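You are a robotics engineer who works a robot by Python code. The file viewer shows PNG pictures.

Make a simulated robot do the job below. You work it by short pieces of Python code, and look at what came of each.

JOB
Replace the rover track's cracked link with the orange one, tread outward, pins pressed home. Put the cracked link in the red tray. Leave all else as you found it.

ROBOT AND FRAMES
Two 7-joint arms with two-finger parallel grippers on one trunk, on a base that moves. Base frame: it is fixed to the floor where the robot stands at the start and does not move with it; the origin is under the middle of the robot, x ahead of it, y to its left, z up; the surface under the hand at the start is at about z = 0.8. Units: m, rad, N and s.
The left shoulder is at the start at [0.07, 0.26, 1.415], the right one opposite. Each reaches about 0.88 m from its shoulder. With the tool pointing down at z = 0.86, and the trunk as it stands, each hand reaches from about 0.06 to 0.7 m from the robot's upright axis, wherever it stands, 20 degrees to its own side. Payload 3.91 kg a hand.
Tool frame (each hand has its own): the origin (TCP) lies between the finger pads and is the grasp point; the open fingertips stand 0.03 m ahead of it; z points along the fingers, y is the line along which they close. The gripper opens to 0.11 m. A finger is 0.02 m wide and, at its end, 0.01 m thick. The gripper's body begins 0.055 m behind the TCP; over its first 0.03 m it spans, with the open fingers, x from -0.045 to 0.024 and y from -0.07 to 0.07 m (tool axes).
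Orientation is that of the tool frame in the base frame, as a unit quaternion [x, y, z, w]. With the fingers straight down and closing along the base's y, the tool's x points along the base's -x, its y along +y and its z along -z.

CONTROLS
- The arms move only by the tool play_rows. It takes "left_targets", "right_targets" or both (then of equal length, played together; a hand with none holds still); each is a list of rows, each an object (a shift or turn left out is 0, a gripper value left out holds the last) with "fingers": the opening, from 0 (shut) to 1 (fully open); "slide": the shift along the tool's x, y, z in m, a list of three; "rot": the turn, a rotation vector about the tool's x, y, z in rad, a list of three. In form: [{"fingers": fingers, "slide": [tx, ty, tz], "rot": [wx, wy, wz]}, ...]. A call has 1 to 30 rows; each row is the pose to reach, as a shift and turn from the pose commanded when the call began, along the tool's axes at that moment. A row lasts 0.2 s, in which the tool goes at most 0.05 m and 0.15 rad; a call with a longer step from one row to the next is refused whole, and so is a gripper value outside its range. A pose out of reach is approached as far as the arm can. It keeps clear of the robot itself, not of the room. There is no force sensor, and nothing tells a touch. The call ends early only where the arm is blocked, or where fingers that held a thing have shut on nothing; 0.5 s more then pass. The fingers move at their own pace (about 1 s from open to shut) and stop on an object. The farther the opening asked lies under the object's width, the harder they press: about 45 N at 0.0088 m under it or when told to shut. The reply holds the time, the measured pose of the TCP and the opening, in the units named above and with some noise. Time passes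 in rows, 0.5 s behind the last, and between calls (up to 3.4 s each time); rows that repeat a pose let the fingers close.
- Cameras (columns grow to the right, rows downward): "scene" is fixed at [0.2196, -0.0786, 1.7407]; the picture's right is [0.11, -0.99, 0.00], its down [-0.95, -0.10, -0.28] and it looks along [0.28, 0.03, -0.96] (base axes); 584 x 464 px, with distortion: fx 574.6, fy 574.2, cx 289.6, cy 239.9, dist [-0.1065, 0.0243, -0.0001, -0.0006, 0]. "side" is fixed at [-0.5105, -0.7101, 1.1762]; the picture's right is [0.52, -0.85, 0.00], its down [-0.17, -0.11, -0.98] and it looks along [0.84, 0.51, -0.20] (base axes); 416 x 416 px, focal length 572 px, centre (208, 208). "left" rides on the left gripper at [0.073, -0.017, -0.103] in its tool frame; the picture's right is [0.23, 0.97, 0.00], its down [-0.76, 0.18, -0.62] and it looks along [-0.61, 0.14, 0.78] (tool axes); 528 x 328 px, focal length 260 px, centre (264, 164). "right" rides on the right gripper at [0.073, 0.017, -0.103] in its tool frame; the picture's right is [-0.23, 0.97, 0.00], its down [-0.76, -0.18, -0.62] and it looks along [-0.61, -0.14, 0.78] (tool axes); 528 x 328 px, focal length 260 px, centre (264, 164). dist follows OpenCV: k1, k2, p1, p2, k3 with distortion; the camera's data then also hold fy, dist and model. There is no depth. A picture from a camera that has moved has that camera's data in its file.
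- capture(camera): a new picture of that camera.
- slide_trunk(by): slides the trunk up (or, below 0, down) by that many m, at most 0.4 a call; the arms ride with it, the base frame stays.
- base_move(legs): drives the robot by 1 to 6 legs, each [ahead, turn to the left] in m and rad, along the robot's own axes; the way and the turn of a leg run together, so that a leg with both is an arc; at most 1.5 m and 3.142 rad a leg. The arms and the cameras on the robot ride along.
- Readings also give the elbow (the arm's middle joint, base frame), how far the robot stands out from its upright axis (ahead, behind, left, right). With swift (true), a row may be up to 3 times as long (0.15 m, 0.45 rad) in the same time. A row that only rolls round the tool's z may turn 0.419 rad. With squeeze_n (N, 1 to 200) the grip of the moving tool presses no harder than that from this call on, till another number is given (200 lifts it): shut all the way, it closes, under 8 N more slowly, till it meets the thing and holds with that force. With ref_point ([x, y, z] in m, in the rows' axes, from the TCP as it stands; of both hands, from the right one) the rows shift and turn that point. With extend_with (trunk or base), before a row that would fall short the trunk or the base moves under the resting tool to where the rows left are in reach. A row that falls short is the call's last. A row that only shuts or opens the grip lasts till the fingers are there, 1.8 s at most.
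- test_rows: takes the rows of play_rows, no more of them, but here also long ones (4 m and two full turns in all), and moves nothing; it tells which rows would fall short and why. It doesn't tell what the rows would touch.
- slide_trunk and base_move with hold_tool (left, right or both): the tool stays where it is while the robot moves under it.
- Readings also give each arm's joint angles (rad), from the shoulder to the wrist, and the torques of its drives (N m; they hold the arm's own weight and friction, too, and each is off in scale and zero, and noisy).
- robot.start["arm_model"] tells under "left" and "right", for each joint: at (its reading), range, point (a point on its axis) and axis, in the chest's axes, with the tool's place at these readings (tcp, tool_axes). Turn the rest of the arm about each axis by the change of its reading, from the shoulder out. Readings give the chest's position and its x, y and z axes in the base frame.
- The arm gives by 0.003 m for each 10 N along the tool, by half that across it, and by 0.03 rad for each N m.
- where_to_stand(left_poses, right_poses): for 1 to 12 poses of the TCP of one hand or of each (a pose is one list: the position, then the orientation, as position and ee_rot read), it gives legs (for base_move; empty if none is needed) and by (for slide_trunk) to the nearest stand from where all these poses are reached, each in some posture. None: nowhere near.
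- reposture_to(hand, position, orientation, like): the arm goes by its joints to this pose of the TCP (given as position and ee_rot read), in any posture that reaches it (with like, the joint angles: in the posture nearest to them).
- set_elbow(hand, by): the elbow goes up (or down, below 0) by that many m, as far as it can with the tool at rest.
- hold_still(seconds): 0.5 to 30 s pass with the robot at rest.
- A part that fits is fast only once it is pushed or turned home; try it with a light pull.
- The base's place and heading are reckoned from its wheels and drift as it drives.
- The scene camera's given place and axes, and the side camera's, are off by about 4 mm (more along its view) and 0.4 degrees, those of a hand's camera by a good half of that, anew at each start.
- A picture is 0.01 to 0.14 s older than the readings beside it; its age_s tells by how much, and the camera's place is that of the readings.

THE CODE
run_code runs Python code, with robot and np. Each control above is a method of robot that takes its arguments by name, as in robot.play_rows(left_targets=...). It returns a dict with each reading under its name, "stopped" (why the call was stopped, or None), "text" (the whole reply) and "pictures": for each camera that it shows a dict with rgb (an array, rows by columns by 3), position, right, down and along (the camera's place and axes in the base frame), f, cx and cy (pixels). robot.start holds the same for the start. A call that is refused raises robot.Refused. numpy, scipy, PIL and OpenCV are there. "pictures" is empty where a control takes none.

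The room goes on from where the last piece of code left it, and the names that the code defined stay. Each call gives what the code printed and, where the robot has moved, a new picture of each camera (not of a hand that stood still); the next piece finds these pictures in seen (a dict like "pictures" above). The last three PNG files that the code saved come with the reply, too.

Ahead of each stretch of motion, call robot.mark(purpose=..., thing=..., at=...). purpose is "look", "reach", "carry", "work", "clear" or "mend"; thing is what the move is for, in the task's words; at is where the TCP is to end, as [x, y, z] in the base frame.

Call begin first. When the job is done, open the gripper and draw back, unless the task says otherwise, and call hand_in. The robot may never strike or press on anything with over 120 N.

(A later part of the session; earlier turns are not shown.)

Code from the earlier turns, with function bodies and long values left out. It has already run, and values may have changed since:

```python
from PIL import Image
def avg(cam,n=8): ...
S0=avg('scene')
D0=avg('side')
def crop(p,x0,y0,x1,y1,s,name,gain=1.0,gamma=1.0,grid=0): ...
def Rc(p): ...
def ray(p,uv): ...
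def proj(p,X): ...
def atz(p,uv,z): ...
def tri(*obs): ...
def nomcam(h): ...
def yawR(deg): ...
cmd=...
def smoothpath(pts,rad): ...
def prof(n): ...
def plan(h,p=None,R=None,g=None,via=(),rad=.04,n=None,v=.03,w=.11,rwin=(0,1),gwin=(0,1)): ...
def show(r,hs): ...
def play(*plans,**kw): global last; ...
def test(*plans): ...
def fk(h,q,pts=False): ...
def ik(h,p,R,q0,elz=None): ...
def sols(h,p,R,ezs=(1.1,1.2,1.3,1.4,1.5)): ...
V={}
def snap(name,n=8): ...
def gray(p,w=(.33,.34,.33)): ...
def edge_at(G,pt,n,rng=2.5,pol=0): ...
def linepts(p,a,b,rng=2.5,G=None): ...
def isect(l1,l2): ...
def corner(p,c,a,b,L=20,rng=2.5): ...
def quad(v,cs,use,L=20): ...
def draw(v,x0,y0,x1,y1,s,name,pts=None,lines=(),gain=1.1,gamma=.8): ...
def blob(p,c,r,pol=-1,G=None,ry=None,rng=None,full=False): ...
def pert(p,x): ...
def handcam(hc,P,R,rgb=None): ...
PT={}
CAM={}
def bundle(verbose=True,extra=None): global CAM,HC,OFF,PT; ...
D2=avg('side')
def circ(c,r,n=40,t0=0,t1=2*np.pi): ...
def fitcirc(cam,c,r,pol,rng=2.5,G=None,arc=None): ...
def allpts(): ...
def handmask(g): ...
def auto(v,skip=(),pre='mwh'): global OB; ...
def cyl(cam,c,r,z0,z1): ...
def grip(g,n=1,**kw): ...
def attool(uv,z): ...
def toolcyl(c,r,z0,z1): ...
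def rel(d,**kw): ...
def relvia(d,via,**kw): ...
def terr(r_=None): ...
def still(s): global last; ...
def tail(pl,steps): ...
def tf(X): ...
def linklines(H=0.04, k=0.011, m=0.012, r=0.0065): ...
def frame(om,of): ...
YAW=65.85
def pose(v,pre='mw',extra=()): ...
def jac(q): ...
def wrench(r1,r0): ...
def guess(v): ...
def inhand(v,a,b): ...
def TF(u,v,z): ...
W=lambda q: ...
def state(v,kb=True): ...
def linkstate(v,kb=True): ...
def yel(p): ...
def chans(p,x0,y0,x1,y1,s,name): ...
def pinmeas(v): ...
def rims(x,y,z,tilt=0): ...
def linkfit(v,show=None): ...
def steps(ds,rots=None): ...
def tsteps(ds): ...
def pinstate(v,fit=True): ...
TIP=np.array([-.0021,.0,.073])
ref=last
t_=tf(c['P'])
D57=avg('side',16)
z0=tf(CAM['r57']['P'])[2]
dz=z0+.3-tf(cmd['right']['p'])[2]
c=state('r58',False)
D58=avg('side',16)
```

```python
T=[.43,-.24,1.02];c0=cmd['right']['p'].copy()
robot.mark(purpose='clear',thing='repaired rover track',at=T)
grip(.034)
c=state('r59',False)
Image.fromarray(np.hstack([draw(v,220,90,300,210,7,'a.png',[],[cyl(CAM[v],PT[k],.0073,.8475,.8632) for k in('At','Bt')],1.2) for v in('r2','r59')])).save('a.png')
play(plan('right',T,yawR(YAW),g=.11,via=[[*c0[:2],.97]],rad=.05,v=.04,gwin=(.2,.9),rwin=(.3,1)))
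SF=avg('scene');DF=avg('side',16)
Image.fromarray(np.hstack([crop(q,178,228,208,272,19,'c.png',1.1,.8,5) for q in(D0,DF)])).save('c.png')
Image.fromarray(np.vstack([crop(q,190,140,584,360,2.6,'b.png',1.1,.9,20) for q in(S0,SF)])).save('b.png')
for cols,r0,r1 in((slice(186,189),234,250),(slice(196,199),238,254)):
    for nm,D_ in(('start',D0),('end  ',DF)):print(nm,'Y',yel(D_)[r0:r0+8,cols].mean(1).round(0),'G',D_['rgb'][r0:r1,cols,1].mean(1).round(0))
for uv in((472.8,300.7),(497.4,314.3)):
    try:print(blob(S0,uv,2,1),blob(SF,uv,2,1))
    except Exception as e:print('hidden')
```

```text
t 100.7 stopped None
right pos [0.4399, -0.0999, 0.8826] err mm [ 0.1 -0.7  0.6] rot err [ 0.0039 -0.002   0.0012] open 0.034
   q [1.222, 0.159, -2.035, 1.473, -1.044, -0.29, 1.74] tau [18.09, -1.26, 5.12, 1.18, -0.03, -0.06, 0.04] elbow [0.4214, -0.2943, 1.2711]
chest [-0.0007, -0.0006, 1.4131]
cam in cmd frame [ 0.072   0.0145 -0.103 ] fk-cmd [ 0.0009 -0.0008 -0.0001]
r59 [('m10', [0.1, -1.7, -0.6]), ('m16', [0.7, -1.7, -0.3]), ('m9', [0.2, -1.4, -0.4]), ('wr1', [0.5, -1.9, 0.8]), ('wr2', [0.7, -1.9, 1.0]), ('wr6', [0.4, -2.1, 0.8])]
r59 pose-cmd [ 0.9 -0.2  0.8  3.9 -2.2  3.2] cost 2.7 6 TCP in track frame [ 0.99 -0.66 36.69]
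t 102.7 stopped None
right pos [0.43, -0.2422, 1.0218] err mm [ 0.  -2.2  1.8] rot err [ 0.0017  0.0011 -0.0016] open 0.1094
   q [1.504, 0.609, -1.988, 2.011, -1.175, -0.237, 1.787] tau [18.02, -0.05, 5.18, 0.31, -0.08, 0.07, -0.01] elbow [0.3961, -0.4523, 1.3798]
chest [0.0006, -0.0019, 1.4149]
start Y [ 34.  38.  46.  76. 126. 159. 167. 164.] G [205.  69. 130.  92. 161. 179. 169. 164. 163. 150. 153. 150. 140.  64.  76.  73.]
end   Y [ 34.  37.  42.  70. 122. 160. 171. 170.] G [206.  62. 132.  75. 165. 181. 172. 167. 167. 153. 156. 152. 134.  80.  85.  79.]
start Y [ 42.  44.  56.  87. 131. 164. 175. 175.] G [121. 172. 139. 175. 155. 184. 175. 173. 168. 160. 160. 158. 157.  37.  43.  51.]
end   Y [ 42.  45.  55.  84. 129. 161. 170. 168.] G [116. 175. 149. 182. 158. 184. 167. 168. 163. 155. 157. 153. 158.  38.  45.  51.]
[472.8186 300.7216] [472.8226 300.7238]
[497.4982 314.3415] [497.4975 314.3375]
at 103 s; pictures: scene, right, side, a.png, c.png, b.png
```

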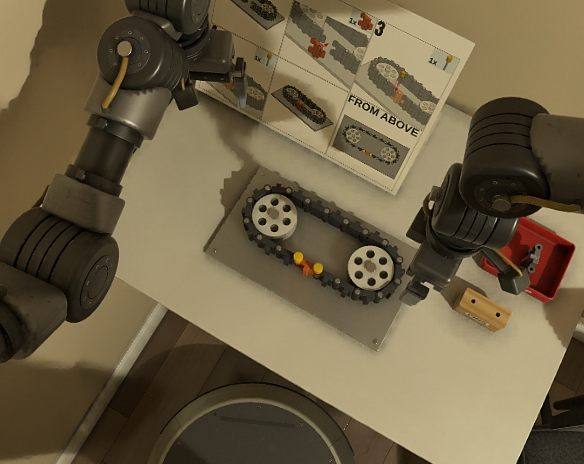

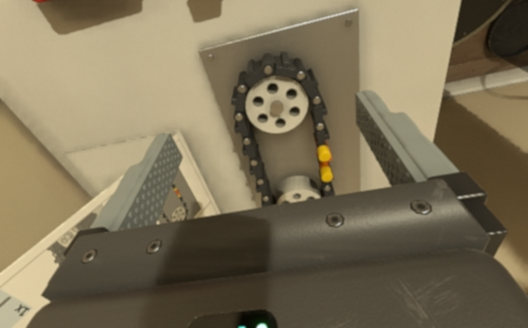

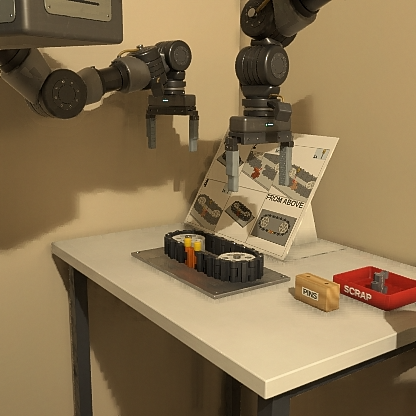

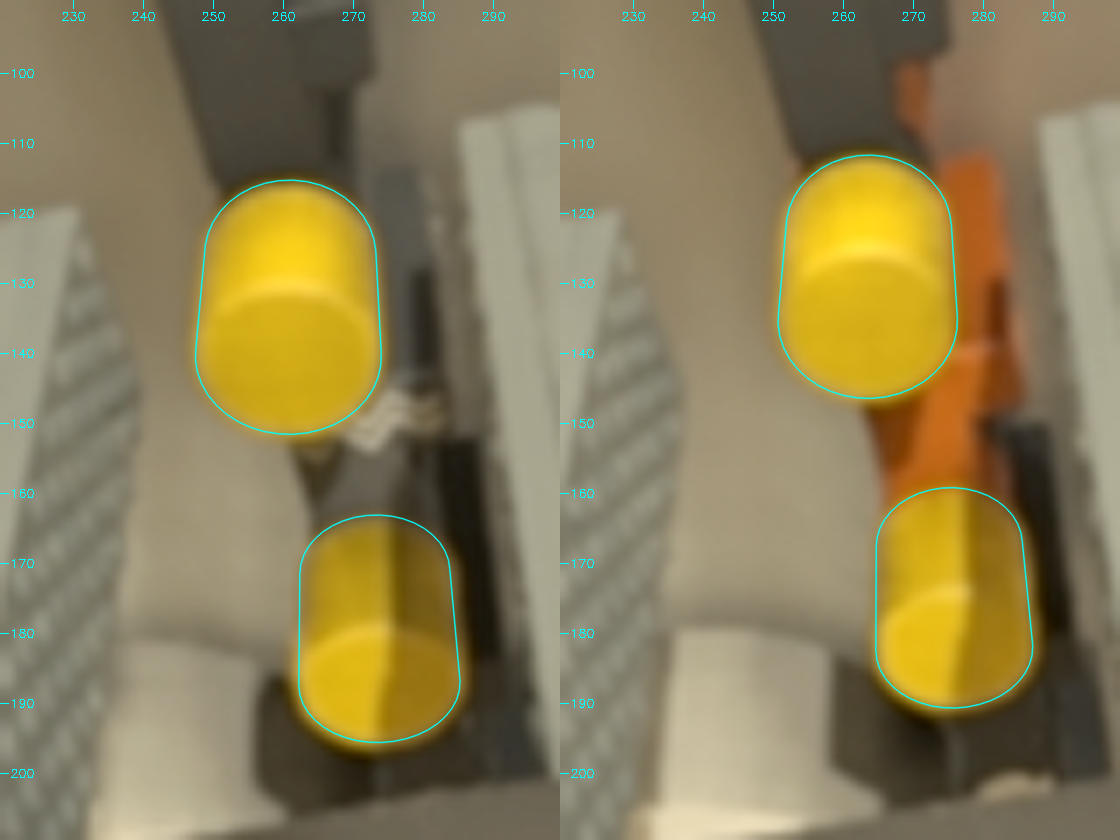

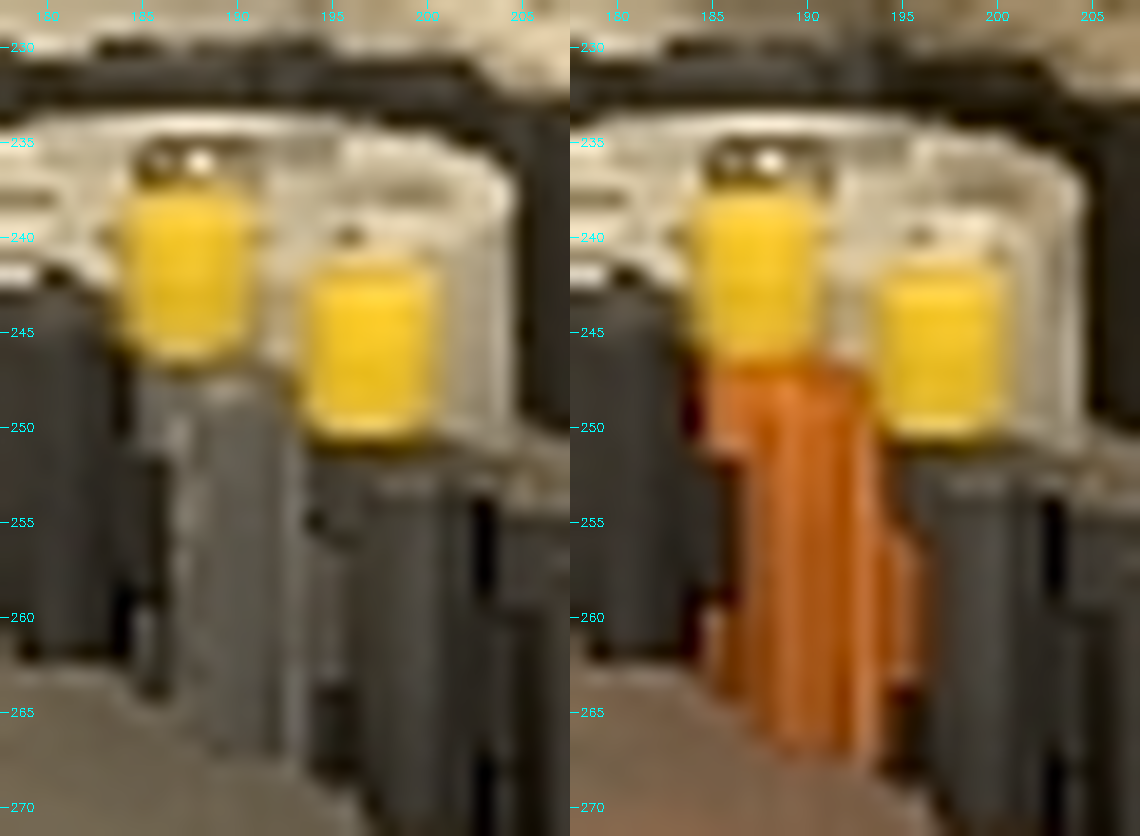

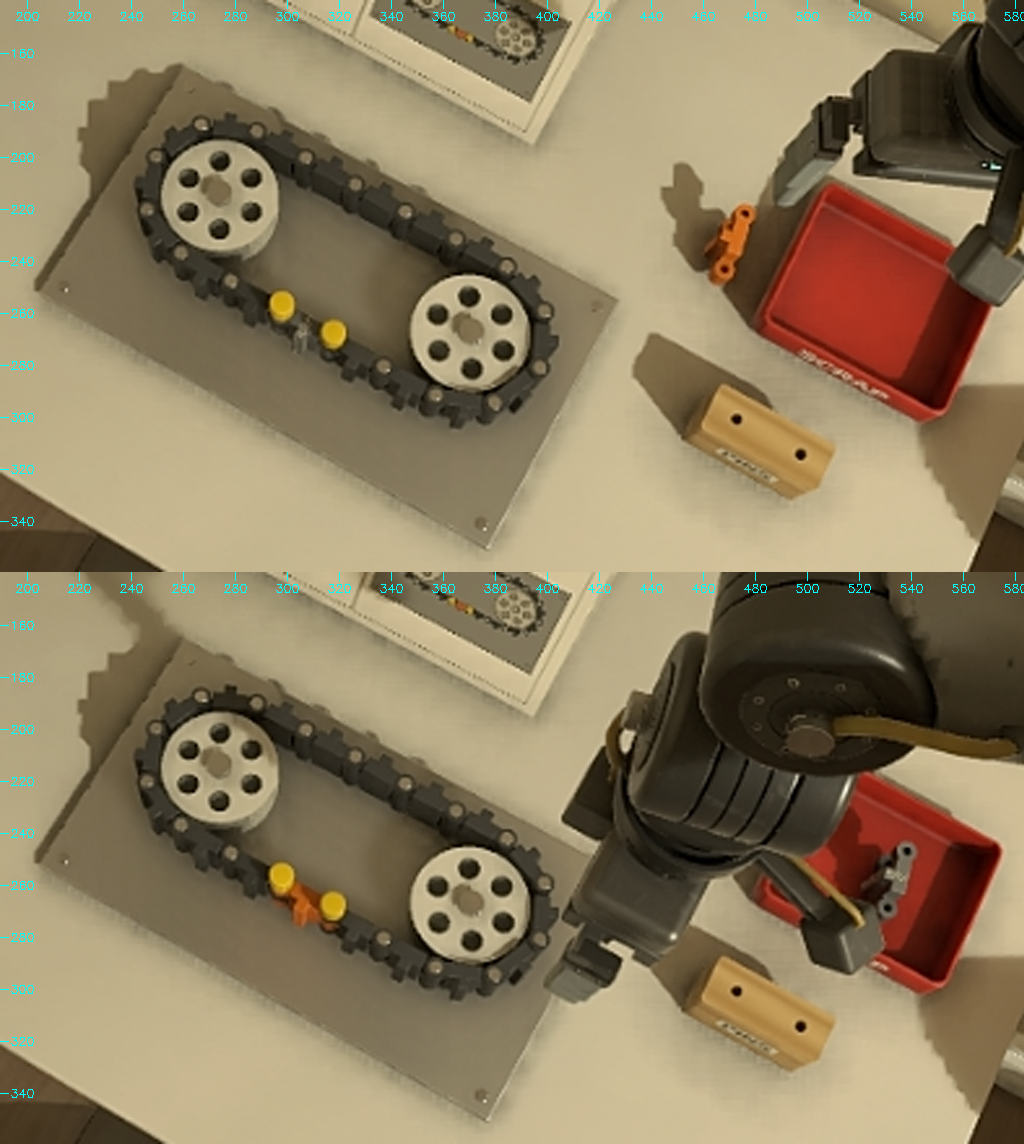

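Request:
hand_in()

```text
Handed in.
```

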